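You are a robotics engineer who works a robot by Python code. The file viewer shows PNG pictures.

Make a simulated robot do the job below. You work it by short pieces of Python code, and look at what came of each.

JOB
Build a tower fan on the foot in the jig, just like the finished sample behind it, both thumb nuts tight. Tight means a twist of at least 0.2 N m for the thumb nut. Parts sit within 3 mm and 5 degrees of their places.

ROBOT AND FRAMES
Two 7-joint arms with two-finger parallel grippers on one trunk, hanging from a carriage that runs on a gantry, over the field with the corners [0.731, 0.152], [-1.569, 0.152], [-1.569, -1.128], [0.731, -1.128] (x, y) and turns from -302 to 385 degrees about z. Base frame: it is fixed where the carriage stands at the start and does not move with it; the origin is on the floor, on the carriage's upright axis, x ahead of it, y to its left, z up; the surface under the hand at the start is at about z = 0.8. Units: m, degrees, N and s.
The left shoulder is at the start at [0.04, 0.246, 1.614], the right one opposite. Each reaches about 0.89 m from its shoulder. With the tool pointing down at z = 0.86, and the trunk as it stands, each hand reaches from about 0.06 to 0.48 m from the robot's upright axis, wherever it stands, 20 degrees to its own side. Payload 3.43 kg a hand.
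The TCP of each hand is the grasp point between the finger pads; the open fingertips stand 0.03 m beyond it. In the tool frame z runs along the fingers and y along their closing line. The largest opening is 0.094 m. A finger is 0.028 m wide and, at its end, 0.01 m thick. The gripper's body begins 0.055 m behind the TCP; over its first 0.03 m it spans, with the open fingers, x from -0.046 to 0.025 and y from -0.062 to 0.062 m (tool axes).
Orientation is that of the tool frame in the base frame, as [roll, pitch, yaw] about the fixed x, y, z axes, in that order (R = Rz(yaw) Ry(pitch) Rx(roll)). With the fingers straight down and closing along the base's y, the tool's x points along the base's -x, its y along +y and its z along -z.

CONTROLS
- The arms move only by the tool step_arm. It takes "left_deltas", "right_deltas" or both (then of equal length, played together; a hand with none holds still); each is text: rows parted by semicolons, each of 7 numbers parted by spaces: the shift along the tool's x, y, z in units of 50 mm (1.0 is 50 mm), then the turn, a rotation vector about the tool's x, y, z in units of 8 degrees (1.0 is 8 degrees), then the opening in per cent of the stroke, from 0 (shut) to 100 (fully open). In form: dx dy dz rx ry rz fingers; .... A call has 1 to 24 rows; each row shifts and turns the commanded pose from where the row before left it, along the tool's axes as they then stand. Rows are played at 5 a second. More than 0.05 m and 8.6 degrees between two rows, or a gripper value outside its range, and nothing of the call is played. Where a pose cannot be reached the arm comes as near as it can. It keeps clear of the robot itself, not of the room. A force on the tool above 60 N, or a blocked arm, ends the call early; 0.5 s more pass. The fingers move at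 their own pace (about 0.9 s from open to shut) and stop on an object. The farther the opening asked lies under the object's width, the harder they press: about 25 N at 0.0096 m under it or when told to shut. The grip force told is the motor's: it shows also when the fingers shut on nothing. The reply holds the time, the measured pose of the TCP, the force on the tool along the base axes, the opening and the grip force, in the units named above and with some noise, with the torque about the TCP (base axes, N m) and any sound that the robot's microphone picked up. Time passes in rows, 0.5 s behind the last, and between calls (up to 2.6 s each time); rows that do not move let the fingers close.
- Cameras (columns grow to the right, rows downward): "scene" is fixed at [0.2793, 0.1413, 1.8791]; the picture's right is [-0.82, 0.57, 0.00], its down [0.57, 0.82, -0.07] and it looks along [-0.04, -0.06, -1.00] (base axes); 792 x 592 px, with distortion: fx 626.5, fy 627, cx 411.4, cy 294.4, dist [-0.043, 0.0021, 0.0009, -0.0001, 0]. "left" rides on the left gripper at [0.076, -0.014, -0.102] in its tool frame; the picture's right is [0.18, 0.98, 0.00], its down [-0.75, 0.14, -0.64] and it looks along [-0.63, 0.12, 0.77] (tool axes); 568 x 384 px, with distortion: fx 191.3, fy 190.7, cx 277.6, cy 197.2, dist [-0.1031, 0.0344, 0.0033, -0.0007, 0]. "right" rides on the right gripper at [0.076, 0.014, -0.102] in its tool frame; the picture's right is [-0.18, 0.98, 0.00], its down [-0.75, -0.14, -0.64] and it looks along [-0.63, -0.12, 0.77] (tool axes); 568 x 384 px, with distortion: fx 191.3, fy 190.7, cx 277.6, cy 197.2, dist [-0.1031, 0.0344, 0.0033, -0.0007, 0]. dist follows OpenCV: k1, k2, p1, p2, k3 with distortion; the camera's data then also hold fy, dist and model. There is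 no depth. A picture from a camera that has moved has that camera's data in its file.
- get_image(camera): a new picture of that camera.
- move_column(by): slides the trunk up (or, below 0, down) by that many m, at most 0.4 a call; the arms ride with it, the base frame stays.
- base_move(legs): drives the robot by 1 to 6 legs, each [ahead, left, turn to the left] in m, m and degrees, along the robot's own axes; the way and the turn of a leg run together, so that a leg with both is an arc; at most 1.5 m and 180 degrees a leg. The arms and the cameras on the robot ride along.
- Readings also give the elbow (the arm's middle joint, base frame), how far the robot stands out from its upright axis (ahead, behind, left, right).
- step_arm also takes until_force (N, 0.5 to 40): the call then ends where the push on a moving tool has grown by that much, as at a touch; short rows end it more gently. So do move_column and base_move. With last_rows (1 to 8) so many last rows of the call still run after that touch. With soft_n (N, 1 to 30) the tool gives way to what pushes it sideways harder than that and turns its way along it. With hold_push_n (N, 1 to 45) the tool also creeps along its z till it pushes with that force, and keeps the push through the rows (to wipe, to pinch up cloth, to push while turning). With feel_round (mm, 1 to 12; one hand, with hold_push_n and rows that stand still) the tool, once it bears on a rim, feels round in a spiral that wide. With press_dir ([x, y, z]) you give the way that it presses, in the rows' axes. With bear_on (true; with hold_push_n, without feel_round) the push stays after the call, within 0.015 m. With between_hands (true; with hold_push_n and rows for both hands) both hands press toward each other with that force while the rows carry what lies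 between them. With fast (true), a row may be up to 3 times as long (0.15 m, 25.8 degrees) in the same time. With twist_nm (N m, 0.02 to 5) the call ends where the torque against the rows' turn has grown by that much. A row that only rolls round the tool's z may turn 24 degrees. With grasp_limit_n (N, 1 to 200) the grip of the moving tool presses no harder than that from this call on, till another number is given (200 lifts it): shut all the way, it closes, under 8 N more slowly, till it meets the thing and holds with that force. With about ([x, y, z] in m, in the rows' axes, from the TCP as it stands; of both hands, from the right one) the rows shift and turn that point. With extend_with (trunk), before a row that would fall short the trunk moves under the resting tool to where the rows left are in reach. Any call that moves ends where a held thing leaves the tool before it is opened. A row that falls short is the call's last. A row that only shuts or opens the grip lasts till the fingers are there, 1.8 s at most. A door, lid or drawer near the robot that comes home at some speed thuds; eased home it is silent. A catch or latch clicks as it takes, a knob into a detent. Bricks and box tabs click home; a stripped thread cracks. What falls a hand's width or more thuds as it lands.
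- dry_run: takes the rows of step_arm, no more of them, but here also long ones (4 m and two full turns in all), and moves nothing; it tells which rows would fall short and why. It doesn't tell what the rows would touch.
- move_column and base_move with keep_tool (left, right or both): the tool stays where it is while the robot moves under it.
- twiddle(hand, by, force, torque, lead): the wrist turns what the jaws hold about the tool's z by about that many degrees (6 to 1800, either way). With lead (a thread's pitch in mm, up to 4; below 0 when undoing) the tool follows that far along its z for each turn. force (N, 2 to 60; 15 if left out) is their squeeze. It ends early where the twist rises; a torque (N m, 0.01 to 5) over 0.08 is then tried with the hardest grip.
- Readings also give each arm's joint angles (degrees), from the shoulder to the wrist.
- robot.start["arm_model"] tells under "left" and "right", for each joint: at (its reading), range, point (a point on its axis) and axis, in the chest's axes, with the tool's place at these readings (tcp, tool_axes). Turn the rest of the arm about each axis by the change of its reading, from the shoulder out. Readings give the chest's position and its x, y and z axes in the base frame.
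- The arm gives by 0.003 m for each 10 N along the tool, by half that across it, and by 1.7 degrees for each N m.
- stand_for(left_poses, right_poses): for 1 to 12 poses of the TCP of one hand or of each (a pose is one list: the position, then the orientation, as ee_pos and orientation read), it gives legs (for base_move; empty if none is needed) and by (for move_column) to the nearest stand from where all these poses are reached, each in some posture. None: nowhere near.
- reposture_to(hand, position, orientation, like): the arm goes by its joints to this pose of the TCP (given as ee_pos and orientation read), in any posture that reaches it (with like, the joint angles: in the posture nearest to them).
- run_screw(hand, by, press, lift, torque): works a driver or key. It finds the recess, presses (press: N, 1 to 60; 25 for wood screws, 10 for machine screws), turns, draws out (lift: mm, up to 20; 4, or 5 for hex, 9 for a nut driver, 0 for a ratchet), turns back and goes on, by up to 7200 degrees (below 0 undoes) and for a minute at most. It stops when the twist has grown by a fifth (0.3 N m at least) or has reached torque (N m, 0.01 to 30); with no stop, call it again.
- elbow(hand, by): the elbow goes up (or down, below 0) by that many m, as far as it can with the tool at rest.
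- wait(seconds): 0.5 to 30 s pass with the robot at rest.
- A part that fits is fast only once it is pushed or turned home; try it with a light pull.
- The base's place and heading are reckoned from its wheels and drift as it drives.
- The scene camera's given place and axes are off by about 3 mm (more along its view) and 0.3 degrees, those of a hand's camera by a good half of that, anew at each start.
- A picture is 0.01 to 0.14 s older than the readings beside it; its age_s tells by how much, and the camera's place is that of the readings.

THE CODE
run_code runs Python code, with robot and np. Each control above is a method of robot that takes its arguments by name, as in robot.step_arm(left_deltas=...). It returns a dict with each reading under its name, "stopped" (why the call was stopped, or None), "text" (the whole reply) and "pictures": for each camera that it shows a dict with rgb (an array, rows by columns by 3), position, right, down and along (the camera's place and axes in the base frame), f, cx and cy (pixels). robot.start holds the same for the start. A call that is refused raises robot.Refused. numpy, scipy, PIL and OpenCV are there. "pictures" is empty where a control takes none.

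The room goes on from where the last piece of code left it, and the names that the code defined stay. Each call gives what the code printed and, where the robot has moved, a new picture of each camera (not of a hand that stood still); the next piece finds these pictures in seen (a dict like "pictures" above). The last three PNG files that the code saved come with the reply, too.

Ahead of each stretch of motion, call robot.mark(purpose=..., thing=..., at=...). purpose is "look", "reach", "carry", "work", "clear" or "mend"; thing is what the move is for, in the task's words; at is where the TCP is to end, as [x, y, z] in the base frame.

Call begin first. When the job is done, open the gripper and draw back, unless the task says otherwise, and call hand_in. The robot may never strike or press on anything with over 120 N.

Request:
begin()

```text
The code runs in /workdir/runs/start0.
time_s: 0.0
left_ee_pos: [0.2568, 0.2958, 1.1452]
left_orientation: [179.9, 0.0, 180.0]
left_ft_force: [0.7, 0.1, 0.2]
left_moment: [0.0, -0.05, -0.01]
left_opening: 0.0938
left_grasp_force: 0.1
left_joint angles: [-29.0, -4.9, 10.1, 129.4, 3.5, -100.0, -14.6]
left_elbow: [-0.097, 0.2226, 1.3032]
right_ee_pos: [0.3902, 0.0373, 1.1473]
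right_orientation: [-179.9, 0.0, 180.0]
right_ft_force: [0.2, -1.1, -0.5]
right_moment: [0.0, 0.02, -0.03]
right_opening: 0.0941
right_grasp_force: 0.2
right_joint angles: [9.0, -5.5, -41.3, 92.5, 8.1, -103.0, 33.6]
right_elbow: [0.1153, -0.1932, 1.2843]
trunk travel left (down, up): [-0.767, 0.014]
robot x, y, heading: [0.0001, -0.0, -0.1]
stands out: [0.444, 0.166, 0.359, 0.31]
chest position: [0.0001, -0.0009, 1.6134]
chest axes: [[1.0, 0.0, 0.0], [0.0, 1.0, 0.0], [0.0, 0.0, 1.0]]
at 0 s; pictures: scene, right, left
```

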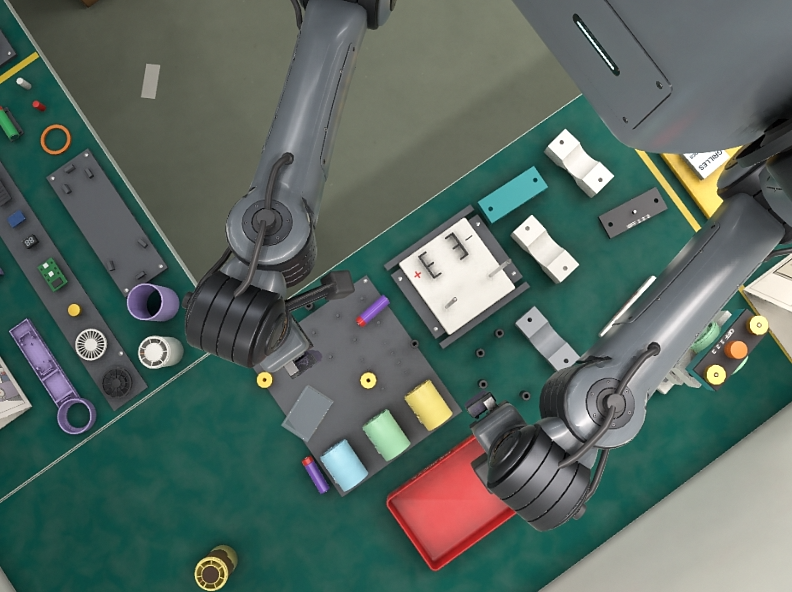

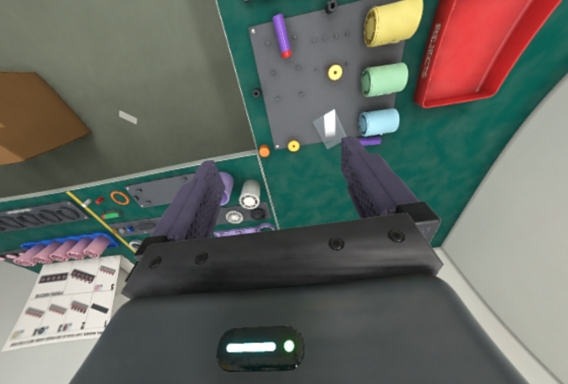

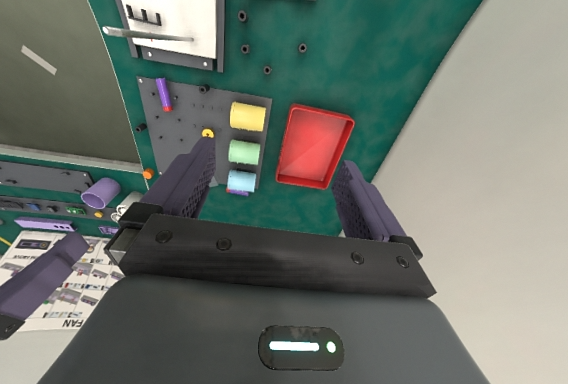

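```python
import cv2, os, json
from PIL import Image
print(os.getcwd())
print(robot.start.keys())
print(robot.start['text'] if 'text' in robot.start else None)
P=robot.start['pictures']
for k,v in P.items():
    print(k,{a:(b if a!='rgb' else b.shape) for a,b in v.items()})
print(robot.start['arm_model'])
def crop(pic,box,s,name):
    im=Image.fromarray(pic['rgb']).crop(box)
    im=im.resize((int(im.width*s),int(im.height*s)),Image.LANCZOS)
    im.save(name)
crop(P['scene'],(370,110,792,430),3.5,'a.png')
crop(P['scene'],(200,250,560,592),3.5,'b.png')
crop(P['scene'],(0,0,792,592),2,'c.png')
print([m for m in dir(robot) if not m.startswith('_')])
```

```text
/workdir/runs/start0
dict_keys(['stopped', 'text', 'time_s', 'left_ee_pos', 'left_orientation', 'left_ft_force', 'left_moment', 'left_opening', 'left_grasp_force', 'left_joint angles', 'left_elbow', 'right_ee_pos', 'right_orientation', 'right_ft_force', 'right_moment', 'right_opening', 'right_grasp_force', 'right_joint angles', 'right_elbow', 'trunk travel left (down, up)', 'robot x, y, heading', 'stands out', 'chest position', 'chest axes', 'pictures', 'arm_model'])
time_s: 0.0
left_ee_pos: [0.2568, 0.2958, 1.1452]
left_orientation: [179.9, 0.0, 180.0]
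left_ft_force: [0.7, 0.1, 0.2]
left_moment: [0.0, -0.05, -0.01]
left_opening: 0.0938
left_grasp_force: 0.1
left_joint angles: [-29.0, -4.9, 10.1, 129.4, 3.5, -100.0, -14.6]
left_elbow: [-0.097, 0.2226, 1.3032]
right_ee_pos: [0.3902, 0.0373, 1.1473]
right_orientation: [-179.9, 0.0, 180.0]
right_ft_force: [0.2, -1.1, -0.5]
right_moment: [0.0, 0.02, -0.03]
right_opening: 0.0941
right_grasp_force: 0.2
right_joint angles: [9.0, -5.5, -41.3, 92.5, 8.1, -103.0, 33.6]
right_elbow: [0.1153, -0.1932, 1.2843]
trunk travel left (down, up): [-0.767, 0.014]
robot x, y, heading: [0.0001, -0.0, -0.1]
stands out: [0.444, 0.166, 0.359, 0.31]
chest position: [0.0001, -0.0009, 1.6134]
chest axes: [[1.0, 0.0, 0.0], [0.0, 1.0, 0.0], [0.0, 0.0, 1.0]]
scene {'position': array([0.2793, 0.1413, 1.8791]), 'right': array([-0.8184,  0.5747,  0.    ]), 'down': array([ 0.5733,  0.8164, -0.0691]), 'along': array([-0.0397, -0.0565, -0.9976]), 'f': 626.5, 'cx': 411.4, 'cy': 294.4, 'fy': 627.0, 'dist': array([-0.043 ,  0.0021,  0.0009, -0.0001,  0.    ]), 'model': 'radial', 'age_s': 0.034, 'rgb': (592, 792, 3)}
right {'position': array([0.3137, 0.052 , 1.2494]), 'right': array([ 0.1839,  0.9829, -0.0013]), 'down': array([ 0.7527, -0.14  ,  0.6433]), 'along': array([ 0.6321, -0.1193, -0.7656]), 'f': 191.3, 'cx': 277.6, 'cy': 197.2, 'fy': 190.7, 'dist': array([-0.1031,  0.0344,  0.0033, -0.0007,  0.    ]), 'model': 'radial', 'age_s': 0.04, 'rgb': (384, 568, 3)}
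left {'position': array([0.1799, 0.283 , 1.2468]), 'right': array([-1.835e-01,  9.830e-01,  8.000e-04]), 'down': array([0.753 , 0.1399, 0.643 ]), 'along': array([ 0.6319,  0.1186, -0.7659]), 'f': 191.3, 'cx': 277.6, 'cy': 197.2, 'fy': 190.7, 'dist': array([-0.1031,  0.0344,  0.0033, -0.0007,  0.    ]), 'model': 'radial', 'age_s': 0.05, 'rgb': (384, 568, 3)}
{'left': {'at': [-29.04, -4.94, 10.06, 129.36, 3.5, -99.95, -14.63], 'range': [[-66.0, 170.0], [-23.0, 147.0], [-147.0, 147.0], [2.0, 144.0], [-84.0, 84.0], [-115.0, 115.0], [-172.0, 172.0]], 'point': [[0.04, 0.1732, 0.0], [0.04, 0.2462, 0.0], [-0.0092, 0.2374, -0.0885], [-0.0972, 0.2224, -0.3104], [0.1817, 0.2773, -0.2924], [0.2562, 0.2968, -0.2789], [0.2562, 0.2968, -0.3339]], 'axis': [[0.0, -1.0, 0.0], [0.8743, 0.0, -0.4854], [0.4836, 0.0862, 0.871], [0.1938, -0.981, -0.0106], [-0.1673, -0.0437, 0.9849], [0.2524, -0.9676, 0.0], [-0.0001, 0.0, 1.0]], 'slides': [False, False, False, False, False, False, False], 'tcp': [0.2562, 0.2968, -0.4689], 'tool_axes': [[-1.0, 0.0001, -0.0001], [0.0001, 1.0, 0.0], [0.0001, 0.0, -1.0]]}, 'right': {'at': [9.03, -5.54, -41.28, 92.49, 8.13, -103.04, 33.62], 'range': [[-66.0, 170.0], [-23.0, 147.0], [-147.0, 147.0], [2.0, 144.0], [-84.0, 84.0], [-115.0, 115.0], [-172.0, 172.0]], 'point': [[0.04, -0.1732, 0.0], [0.04, -0.2462, 0.0], [0.0559, -0.2364, -0.0999], [0.1158, -0.1929, -0.3274], [0.3268, -0.0045, -0.2946], [0.3902, 0.0376, -0.277], [0.3902, 0.0376, -0.332]], 'axis': [[0.0, -1.0, 0.0], [-0.9876, 0.0, -0.157], [0.1562, 0.0966, -0.983], [0.6629, -0.748, 0.0319], [0.1879, 0.125, -0.9742], [0.5538, -0.8327, 0.0], [0.0, 0.0, -1.0]], 'slides': [False, False, False, False, False, False, False], 'tcp': [0.3902, 0.0376, -0.467], 'tool_axes': [[-1.0, 0.0, 0.0], [0.0, 1.0, 0.0], [0.0, 0.0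, -1.0]]}}
['Refused', 'start']
at 0 s; pictures: a.png, b.png, c.png
```

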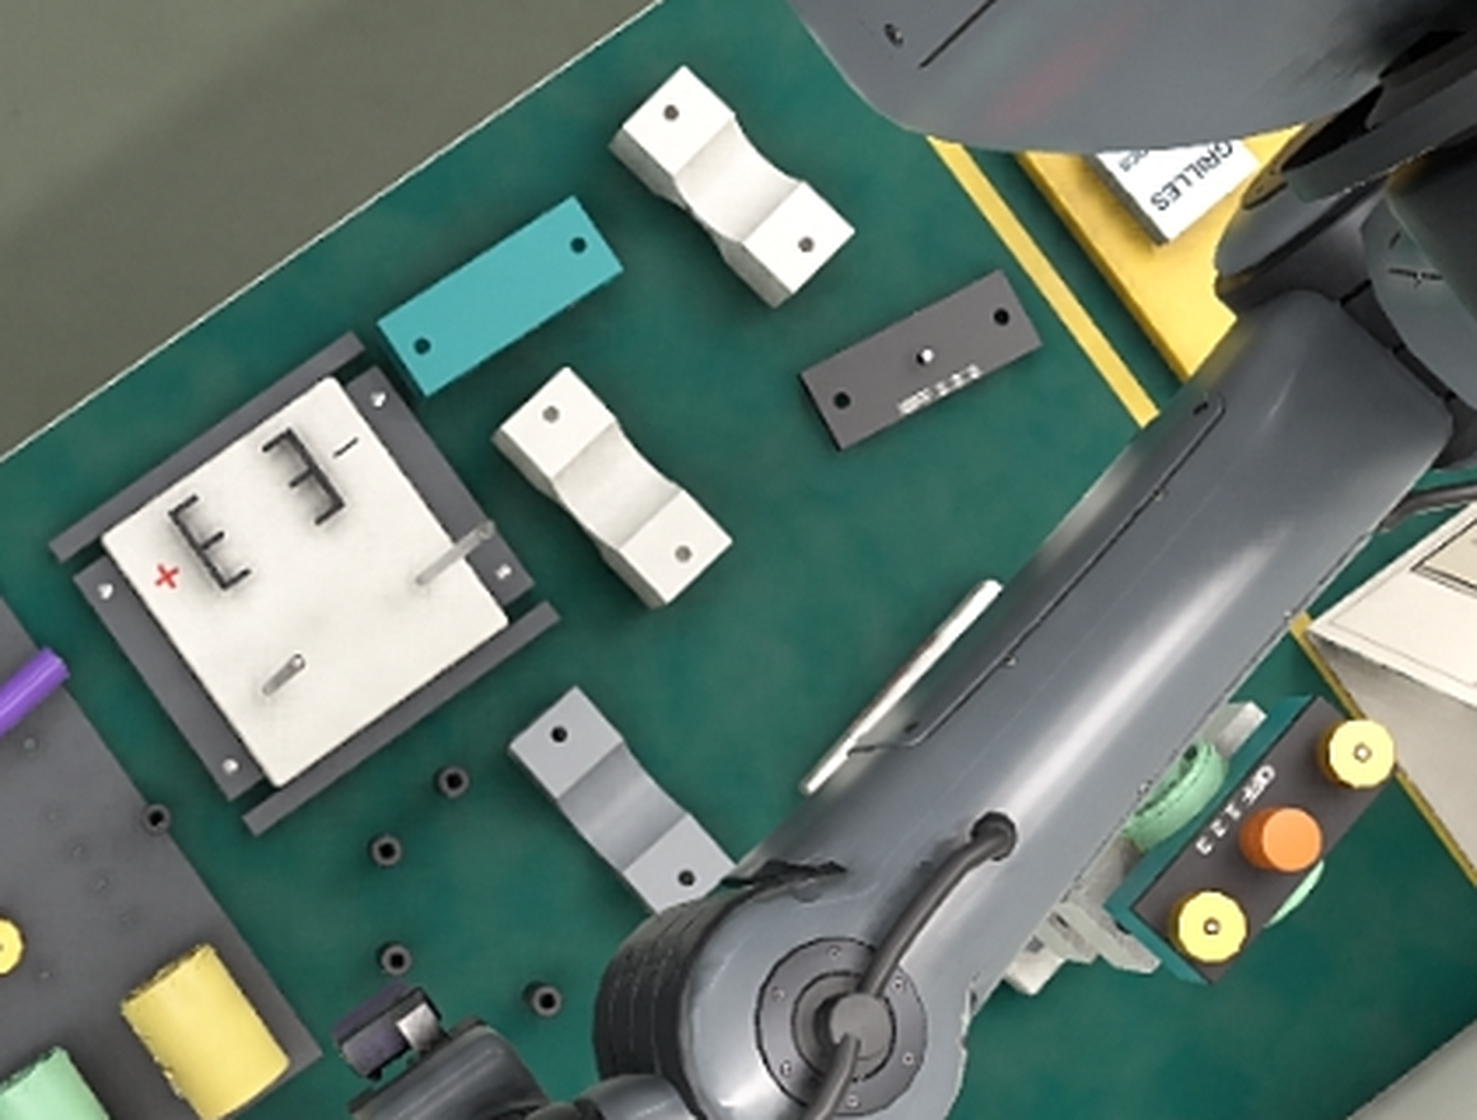

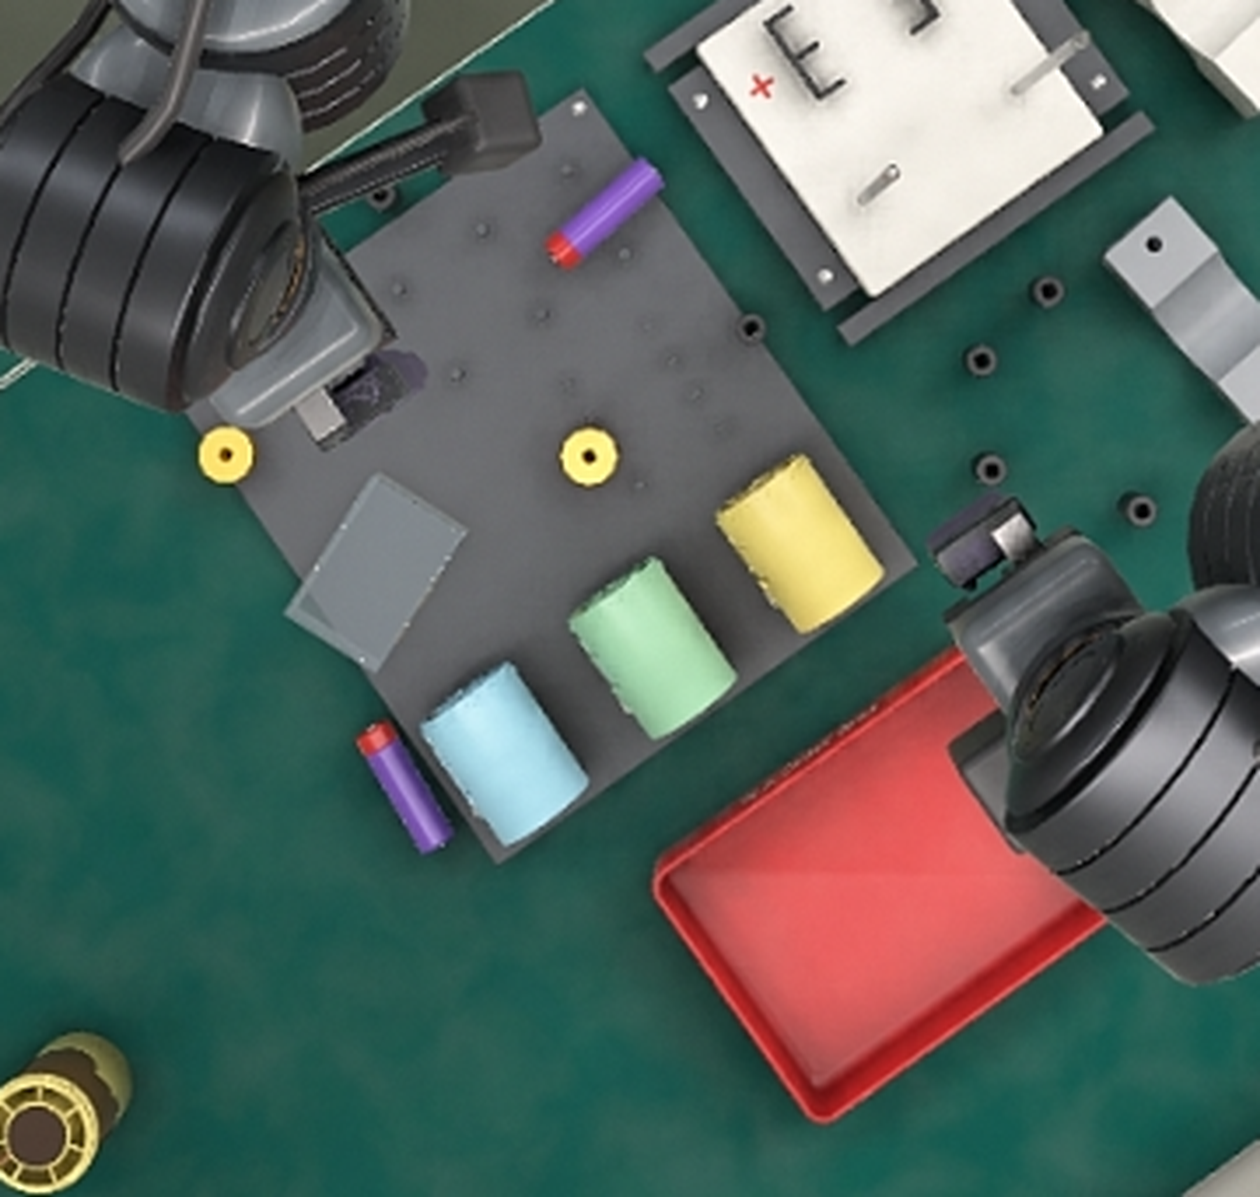

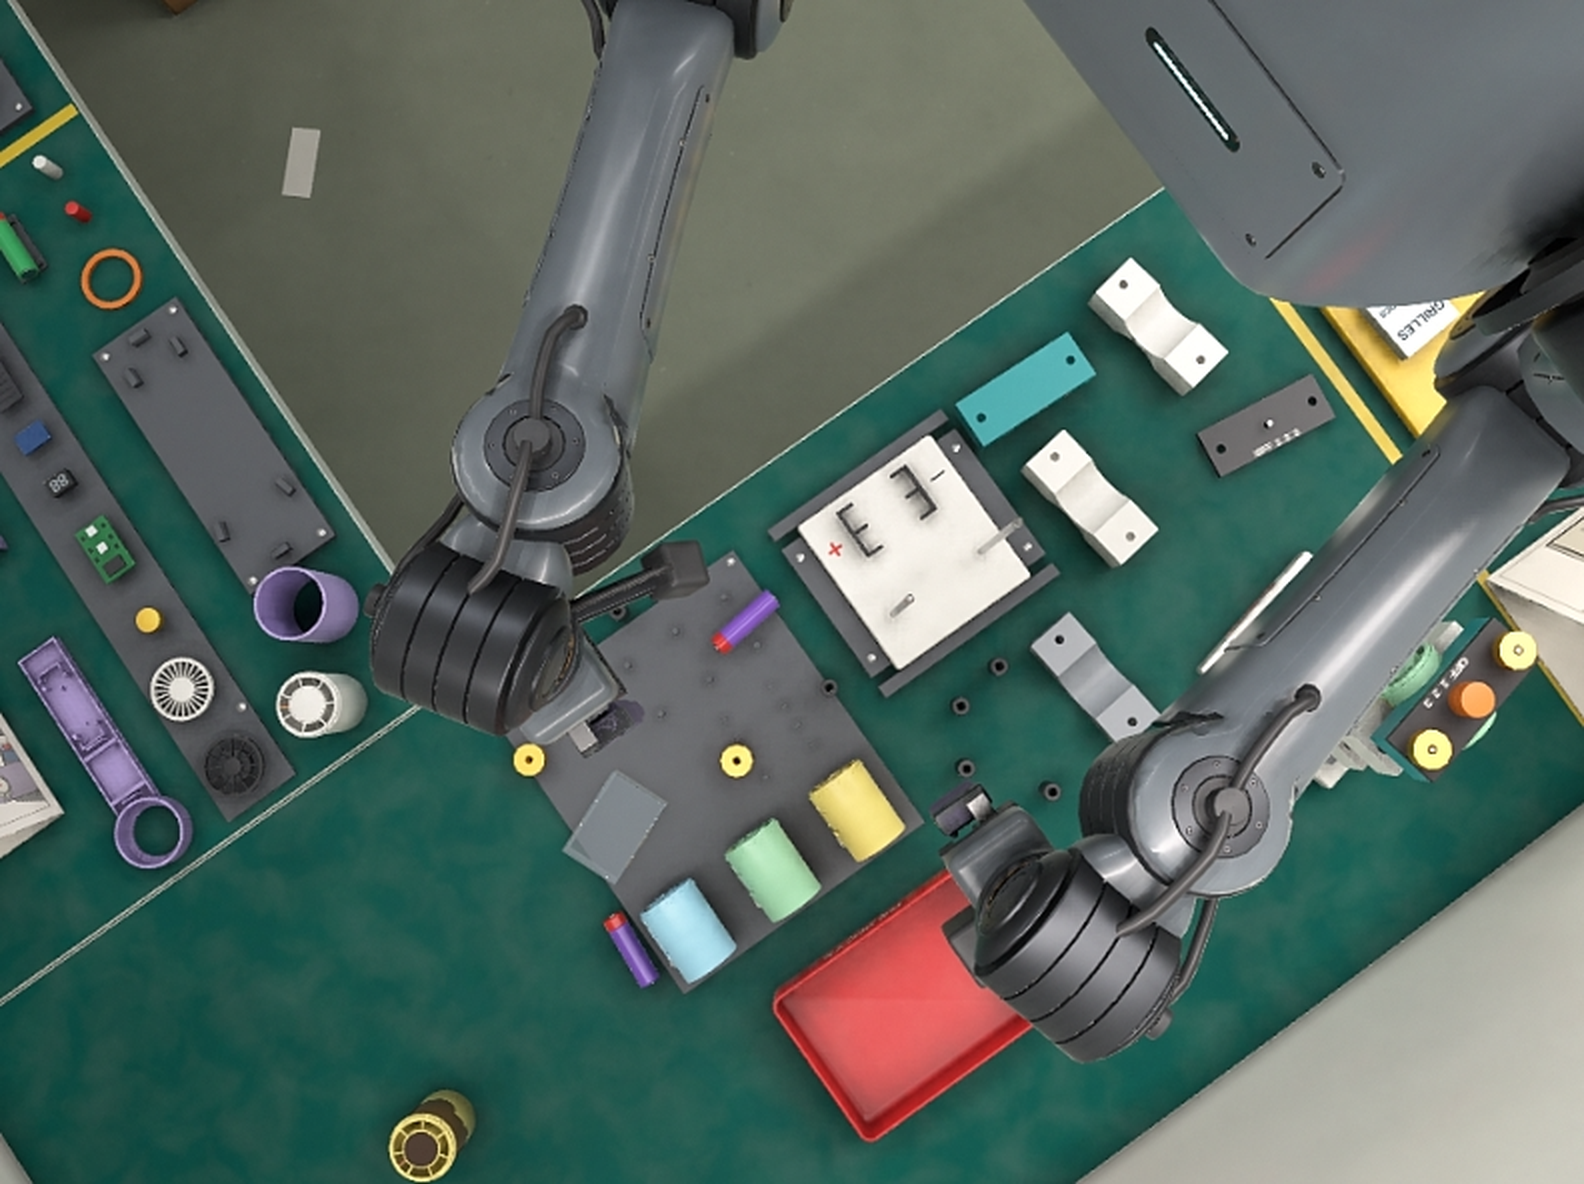

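```python
from scipy.spatial.transform import Rotation as Rot
def KD(p):
    K=np.array([[p['f'],0,p['cx']],[0,p['fy'],p['cy']],[0,0,1.]])
    return K,np.array(p['dist'],float)
def Rc(p):
    R=np.array([p['right'],p['down'],p['along']],float)
    u,s,vt=np.linalg.svd(R); return u@vt
def proj(p,X):
    X=np.atleast_2d(np.array(X,float)); Y=(X-p['position'])@Rc(p).T
    K,d=KD(p)
    x=Y[:,0]/Y[:,2]; y=Y[:,1]/Y[:,2]; r2=x*x+y*y
    f=1+d[0]*r2+d[1]*r2*r2+d[4]*r2**3
    xd=x*f+2*d[2]*x*y+d[3]*(r2+2*x*x); yd=y*f+d[2]*(r2+2*y*y)+2*d[3]*x*y
    uv=np.c_[K[0,0]*xd+K[0,2],K[1,1]*yd+K[1,2]]
    uv[Y[:,2]<=0.001]=-1e4
    return uv
def ray(p,u,v):
    K,d=KD(p)
    n=cv2.undistortPointsIter(np.array([[[u,v]]],float),K,d,None,None,(cv2.TERM_CRITERIA_COUNT|cv2.TERM_CRITERIA_EPS,100,1e-10))[0,0]
    r=Rc(p).T@np.array([n[0],n[1],1.]); return r/np.linalg.norm(r)
def onz(p,u,v,z):
    r=ray(p,u,v); return p['position']+r*(z-p['position'][2])/r[2]
def tri(obs):
    A=np.zeros((3,3));b=np.zeros(3)
    for p,u,v in obs:
        r=ray(p,u,v);M=np.eye(3)-np.outer(r,r);A+=M;b+=M@p['position']
    X=np.linalg.solve(A,b)
    return X,[np.round(proj(p,X)[0]-[u,v],1) for p,u,v in obs]
def ortho(p,x0,x1,y0,y1,z,res=0.0005,name=None,grid=0.05):
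    xs=np.arange(x0,x1,res);ys=np.arange(y1,y0,-res)
    X,Y=np.meshgrid(xs,ys)
    uv=proj(p,np.c_[X.ravel(),Y.ravel(),np.full(X.size,z)]).astype(np.float32)
    im=cv2.remap(p['rgb'],uv[:,0].reshape(X.shape),uv[:,1].reshape(X.shape),cv2.INTER_CUBIC)
    im=np.ascontiguousarray(im)
    if grid:
        for gx in np.arange(np.ceil(x0/grid)*grid,x1,grid):
            c=int(round((gx-x0)/res)); cv2.line(im,(c,0),(c,12),(255,255,0),1); cv2.putText(im,'%.3f'%gx,(c+2,24),0,0.4,(255,255,0),1)
            for gy in np.arange(np.ceil(y0/grid)*grid,y1,grid):
                r=int(round((y1-gy)/res)); cv2.drawMarker(im,(c,r),(255,0,255),cv2.MARKER_CROSS,6,1)
        for gy in np.arange(np.ceil(y0/grid)*grid,y1,grid):
            r=int(round((y1-gy)/res)); cv2.line(im,(0,r),(12,r),(255,255,0),1); cv2.putText(im,'%.3f'%gy,(14,r+4),0,0.4,(255,255,0),1)
    if name: Image.fromarray(im).save(name)
    return im
S0=P['scene']
ortho(S0,-0.25,0.75,-0.05,0.7,0.8,0.0007,'a.png')
crop(P['left'],(0,0,568,384),2.5,'b.png')
crop(P['right'],(0,0,568,384),2.5,'c.png')
```

```text
at 0 s; pictures: a.png, b.png, c.png
```

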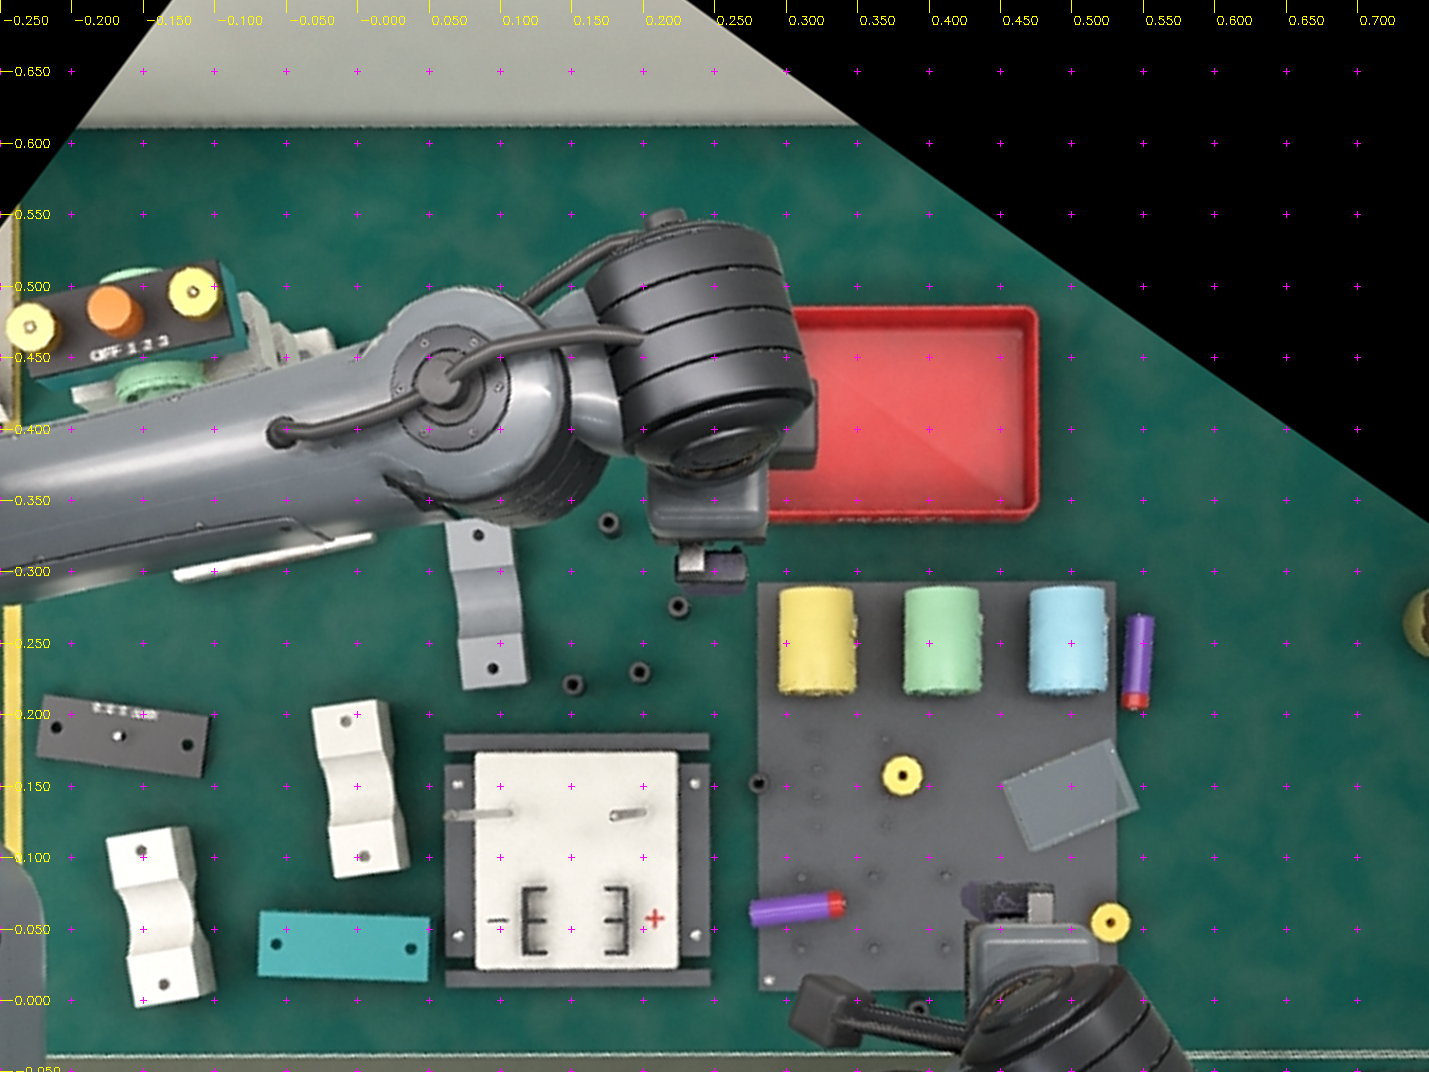

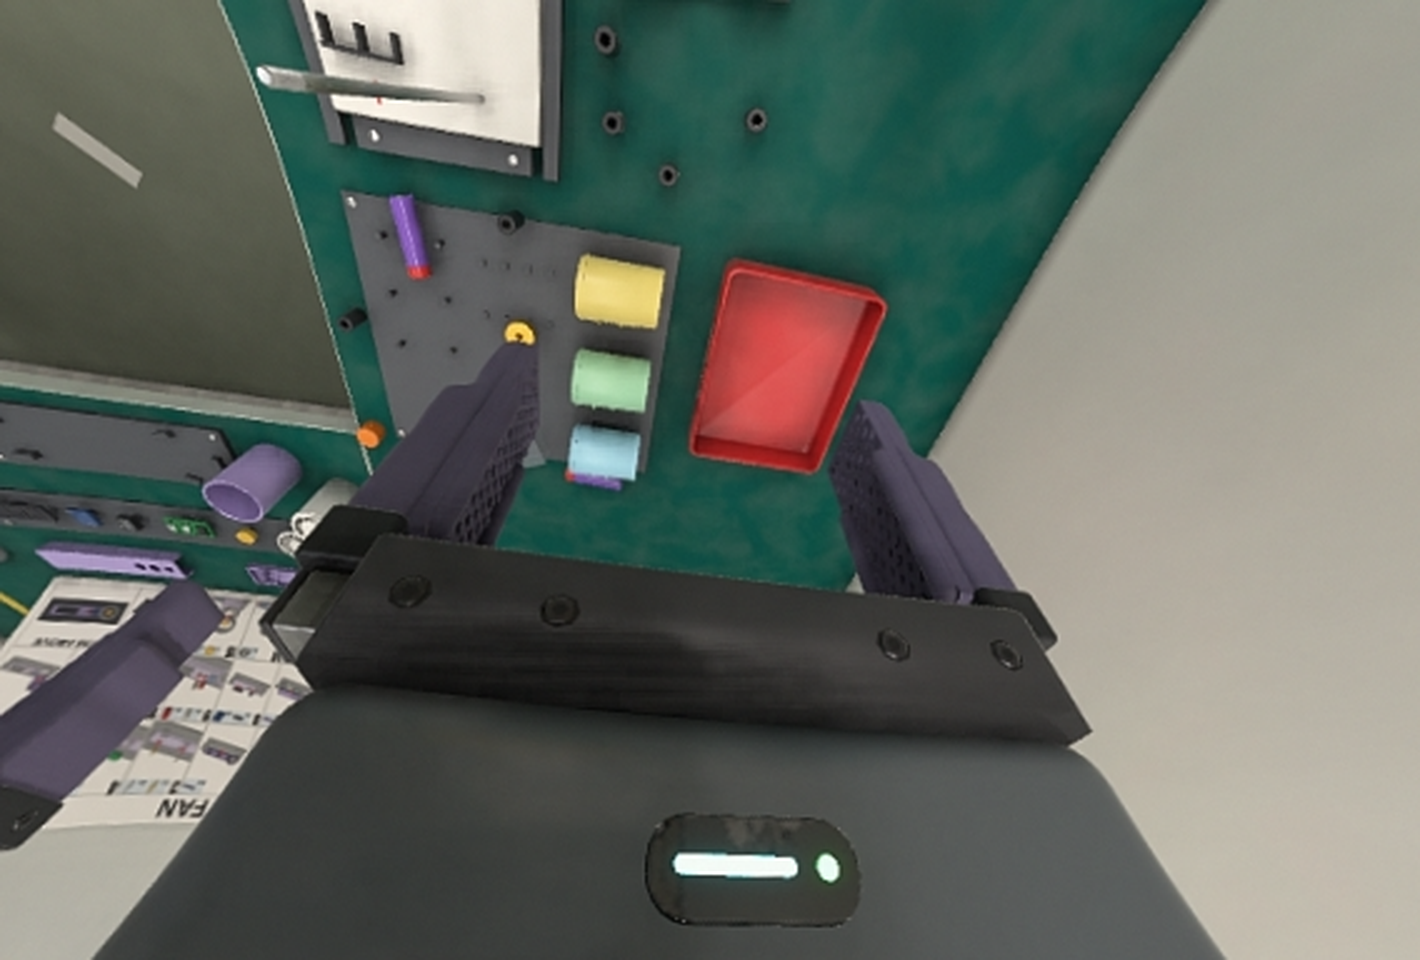

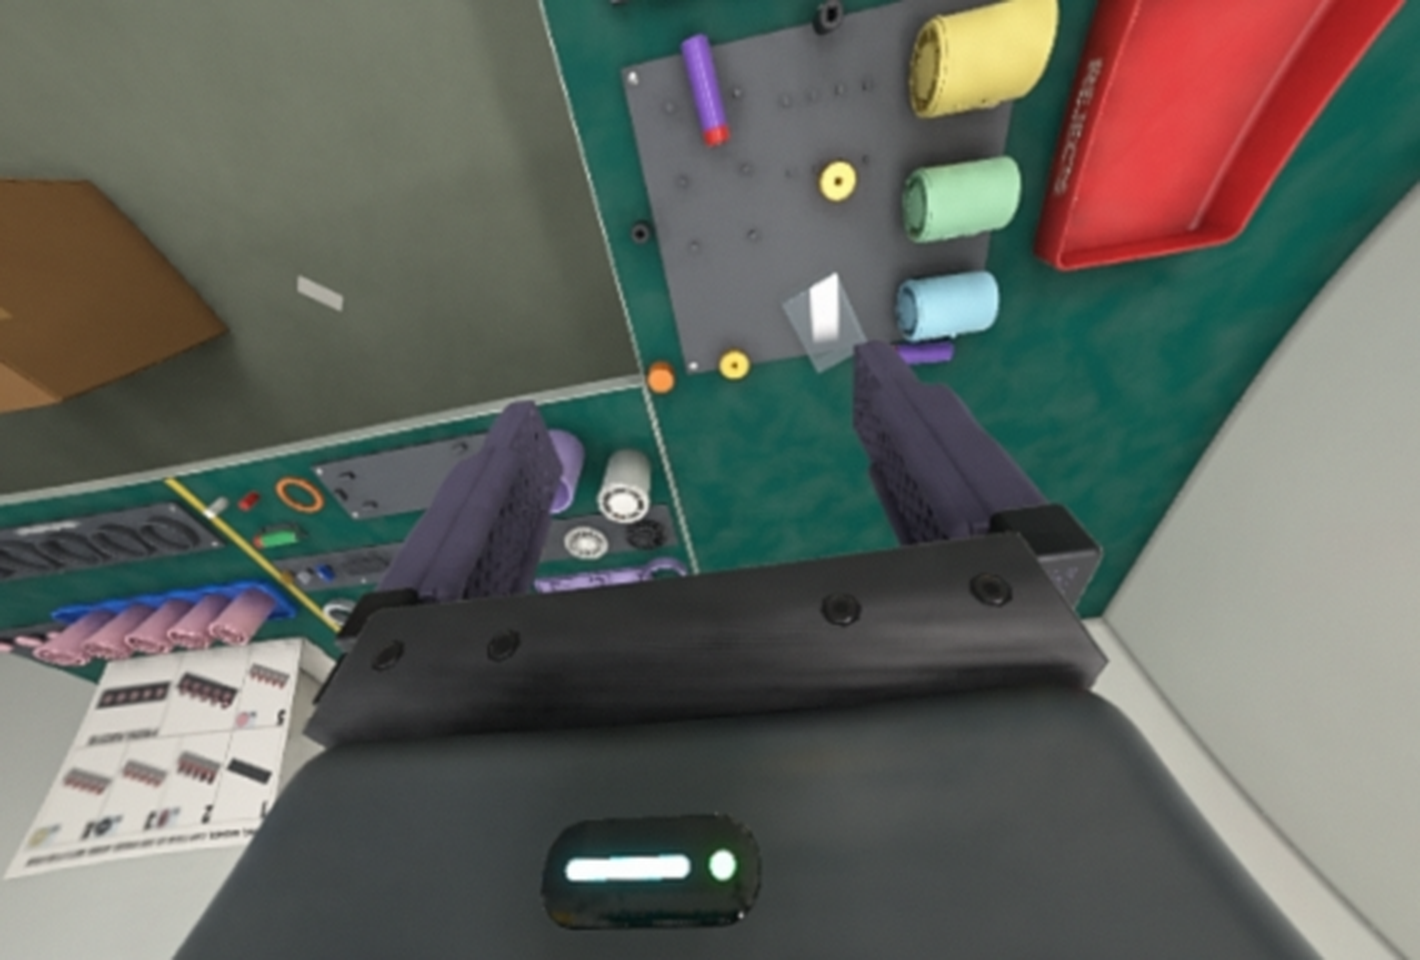

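```python
from scipy.optimize import least_squares
AM=robot.start['arm_model']
def fk(hand,q,full=False):
    m=AM[hand]; R=np.eye(3); t=np.zeros(3); pts=[]; axs=[]
    for i in range(7):
        a=np.array(m['axis'][i],float); a/=np.linalg.norm(a); p=np.array(m['point'][i])
        pts.append(R@p+t); axs.append(R@a)
        Ri=Rot.from_rotvec(a*np.radians(q[i]-m['at'][i])).as_matrix()
        t=t+R@(p-Ri@p); R=R@Ri
    pos=R@np.array(m['tcp'])+t; Rt=R@np.array(m['tool_axes']).T
    return (pos,Rt,np.array(pts),np.array(axs)) if full else (pos,Rt)
def Rz(d): return Rot.from_euler('z',d,degrees=True).as_matrix()
def Rx(d): return Rot.from_euler('x',d,degrees=True).as_matrix()
def Ry(d): return Rot.from_euler('y',d,degrees=True).as_matrix()
def rpy2R(o): return Rot.from_euler('xyz',o,degrees=True).as_matrix()
def R2rpy(R): return Rot.from_matrix(R).as_euler('xyz',degrees=True)
def ik(hand,pos,R,chest,head,q0,wreg=0.0005):
    Rb=Rz(head); pl=Rb.T@(np.array(pos)-chest); Rl=Rb.T@R
    rg=np.array(AM[hand]['range']); lo=rg[:,0]+2; hi=rg[:,1]-2
    q0=np.clip(q0,lo+0.1,hi-0.1)
    def f(q):
        p,Rt=fk(hand,q)
        return np.r_[(p-pl)*100,Rot.from_matrix(Rl.T@Rt).as_rotvec()*20,(q-q0)*wreg]
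    s=least_squares(f,q0,bounds=(lo,hi))
    r=f(s.x)
    return s.x,np.linalg.norm(r[:3])*10,np.degrees(np.linalg.norm(r[3:6])/20)
# tool orientation: az = horizontal direction (deg) in which the fingers lean / away from the camera side; tilt from straight down
def Rtool(az,tilt,camup=True):
    # base: fingers down, tool x = -X (camera on -X side)
    R0=np.array([[-1,0,0],[0,1,0],[0,0,-1.]]).T
    if camup: R0=Rz(180)@R0   # camera on the side the fingers point to (upper side when tilted)
    return Rz(az)@Ry(-tilt)@R0
print(np.round(Rtool(0,45),2)); print(np.round(Rtool(0,45,False),2))
for h in ['left','right']:
    print(np.round(fk(h,[0,0,0,0,0,0,0],True)[2],3), np.round(fk(h,[0,0,0,0,0,0,0],True)[3],2), np.round(fk(h,[0]*7)[0],3), np.round(fk(h,[0]*7)[1],2))
L0=P['left']
print(tri([(S0,468,None) for _ in []]+[(S0,370+297/3.5,110+662/3.5),(L0,266/2.5,76/2.5)]))
print(tri([(S0,370+268/3.5,110+690/3.5),(L0,480/2.5,99/2.5)]))
```

```text
[[ 0.71 -0.    0.71]
 [-0.   -1.    0.  ]
 [ 0.71 -0.   -0.71]]
[[-0.71  0.    0.71]
 [ 0.    1.    0.  ]
 [-0.71  0.   -0.71]]
[[ 0.04   0.173  0.   ]
 [ 0.04   0.246  0.   ]
 [ 0.04   0.246 -0.102]
 [ 0.071  0.246 -0.339]
 [ 0.04   0.246 -0.622]
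 [ 0.04   0.246 -0.7  ]
 [ 0.04   0.246 -0.755]] [[ 0. -1.  0.]
 [ 1.  0.  0.]
 [ 0.  0.  1.]
 [-0. -1.  0.]
 [ 1. -0. -0.]
 [-0. -1.  0.]
 [ 0.  0.  1.]] [ 0.04   0.246 -0.89 ] [[-1. -0. -0.]
 [-0.  1. -0.]
 [ 0. -0. -1.]]
[[ 0.04  -0.173  0.   ]
 [ 0.04  -0.246  0.   ]
 [ 0.04  -0.246 -0.102]
 [ 0.071 -0.246 -0.339]
 [ 0.04  -0.246 -0.622]
 [ 0.04  -0.246 -0.7  ]
 [ 0.04  -0.246 -0.755]] [[ 0. -1.  0.]
 [-1.  0. -0.]
 [-0.  0. -1.]
 [-0. -1.  0.]
 [-1.  0.  0.]
 [-0. -1. -0.]
 [-0.  0. -1.]] [ 0.04  -0.246 -0.89 ] [[-1.  0. -0.]
 [ 0.  1.  0.]
 [ 0.  0. -1.]]
(array([0.19747309, 0.13160842, 1.0293786 ]), [array([ 1.7, -1.9]), array([3.1, 5.5])])
(array([0.19754423, 0.13212108, 0.82296013]), [array([ 1.3, -1.7]), array([0.8, 2.5])])
at 0 s; pictures: none, as the robot has not moved
```

```python
def shot(cam,n=6):
    acc=None; poss=[];Rs=[]
    for i in range(n):
        r=robot.get_image(camera=cam); p=r['pictures'][cam]
        acc=p['rgb'].astype(np.float32) if acc is None else acc+p['rgb']
        poss.append(p['position']); Rs.append([p['right'],p['down'],p['along']])
    p=dict(p); p['rgbf']=acc/n; p['rgb']=np.clip(acc/n+0.5,0,255).astype(np.uint8)
    p['position']=np.mean(poss,0); M=np.mean(Rs,0); p['right'],p['down'],p['along']=M
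    p['pos_sd']=np.std(poss,0)
    p['reply']={k:v for k,v in r.items() if k!='pictures'}
    return p
S0=shot('scene',8); L0=shot('left',6); R0=shot('right',6)
print(L0['reply'],L0['pos_sd'])
def zoom(p,box,s,name=None,step=10,pts=None,gain=1.0,gamma=1.0):
    x0,y0,x1,y1=box
    src=p['rgb'] if isinstance(p,dict) else p
    W=int((x1-x0)*s);H=int((y1-y0)*s)
    mx,my=np.meshgrid(x0+np.arange(W)/s,y0+np.arange(H)/s)
    im=cv2.remap(src,mx.astype(np.float32),my.astype(np.float32),cv2.INTER_CUBIC)
    if gain!=1 or gamma!=1: im=np.clip(255*gain*(im/255.)**gamma,0,255).astype(np.uint8)
    im=np.ascontiguousarray(im)
    if step:
        for gx in range(int(np.ceil(x0/step))*step,int(x1),step):
            c=int(round((gx-x0)*s)); cv2.line(im,(c,0),(c,8),(255,255,0),1); cv2.putText(im,str(gx),(c+2,18),0,0.4,(255,255,0),1)
        for gy in range(int(np.ceil(y0/step))*step,int(y1),step):
            r=int(round((gy-y0)*s)); cv2.line(im,(0,r),(8,r),(255,255,0),1); cv2.putText(im,str(gy),(10,r+4),0,0.4,(255,255,0),1)
    if pts is not None:
        for u,v in pts:
            cv2.drawMarker(im,(int(round((u-x0)*s)),int(round((v-y0)*s))),(255,0,255),cv2.MARKER_CROSS,9,1)
    if name: Image.fromarray(im).save(name)
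    return im
zoom(S0,(380,195,600,400),6,'a.png')
zoom(S0,(590,260,792,410),7,'b.png')
zoom(S0,(470,115,680,295),6.5,'c.png')
```

```text
{'stopped': None, 'text': 'taken', 'taken': ''} [2.77555756e-17 0.00000000e+00 2.22044605e-16]
at 0 s; pictures: a.png, b.png, c.png
```

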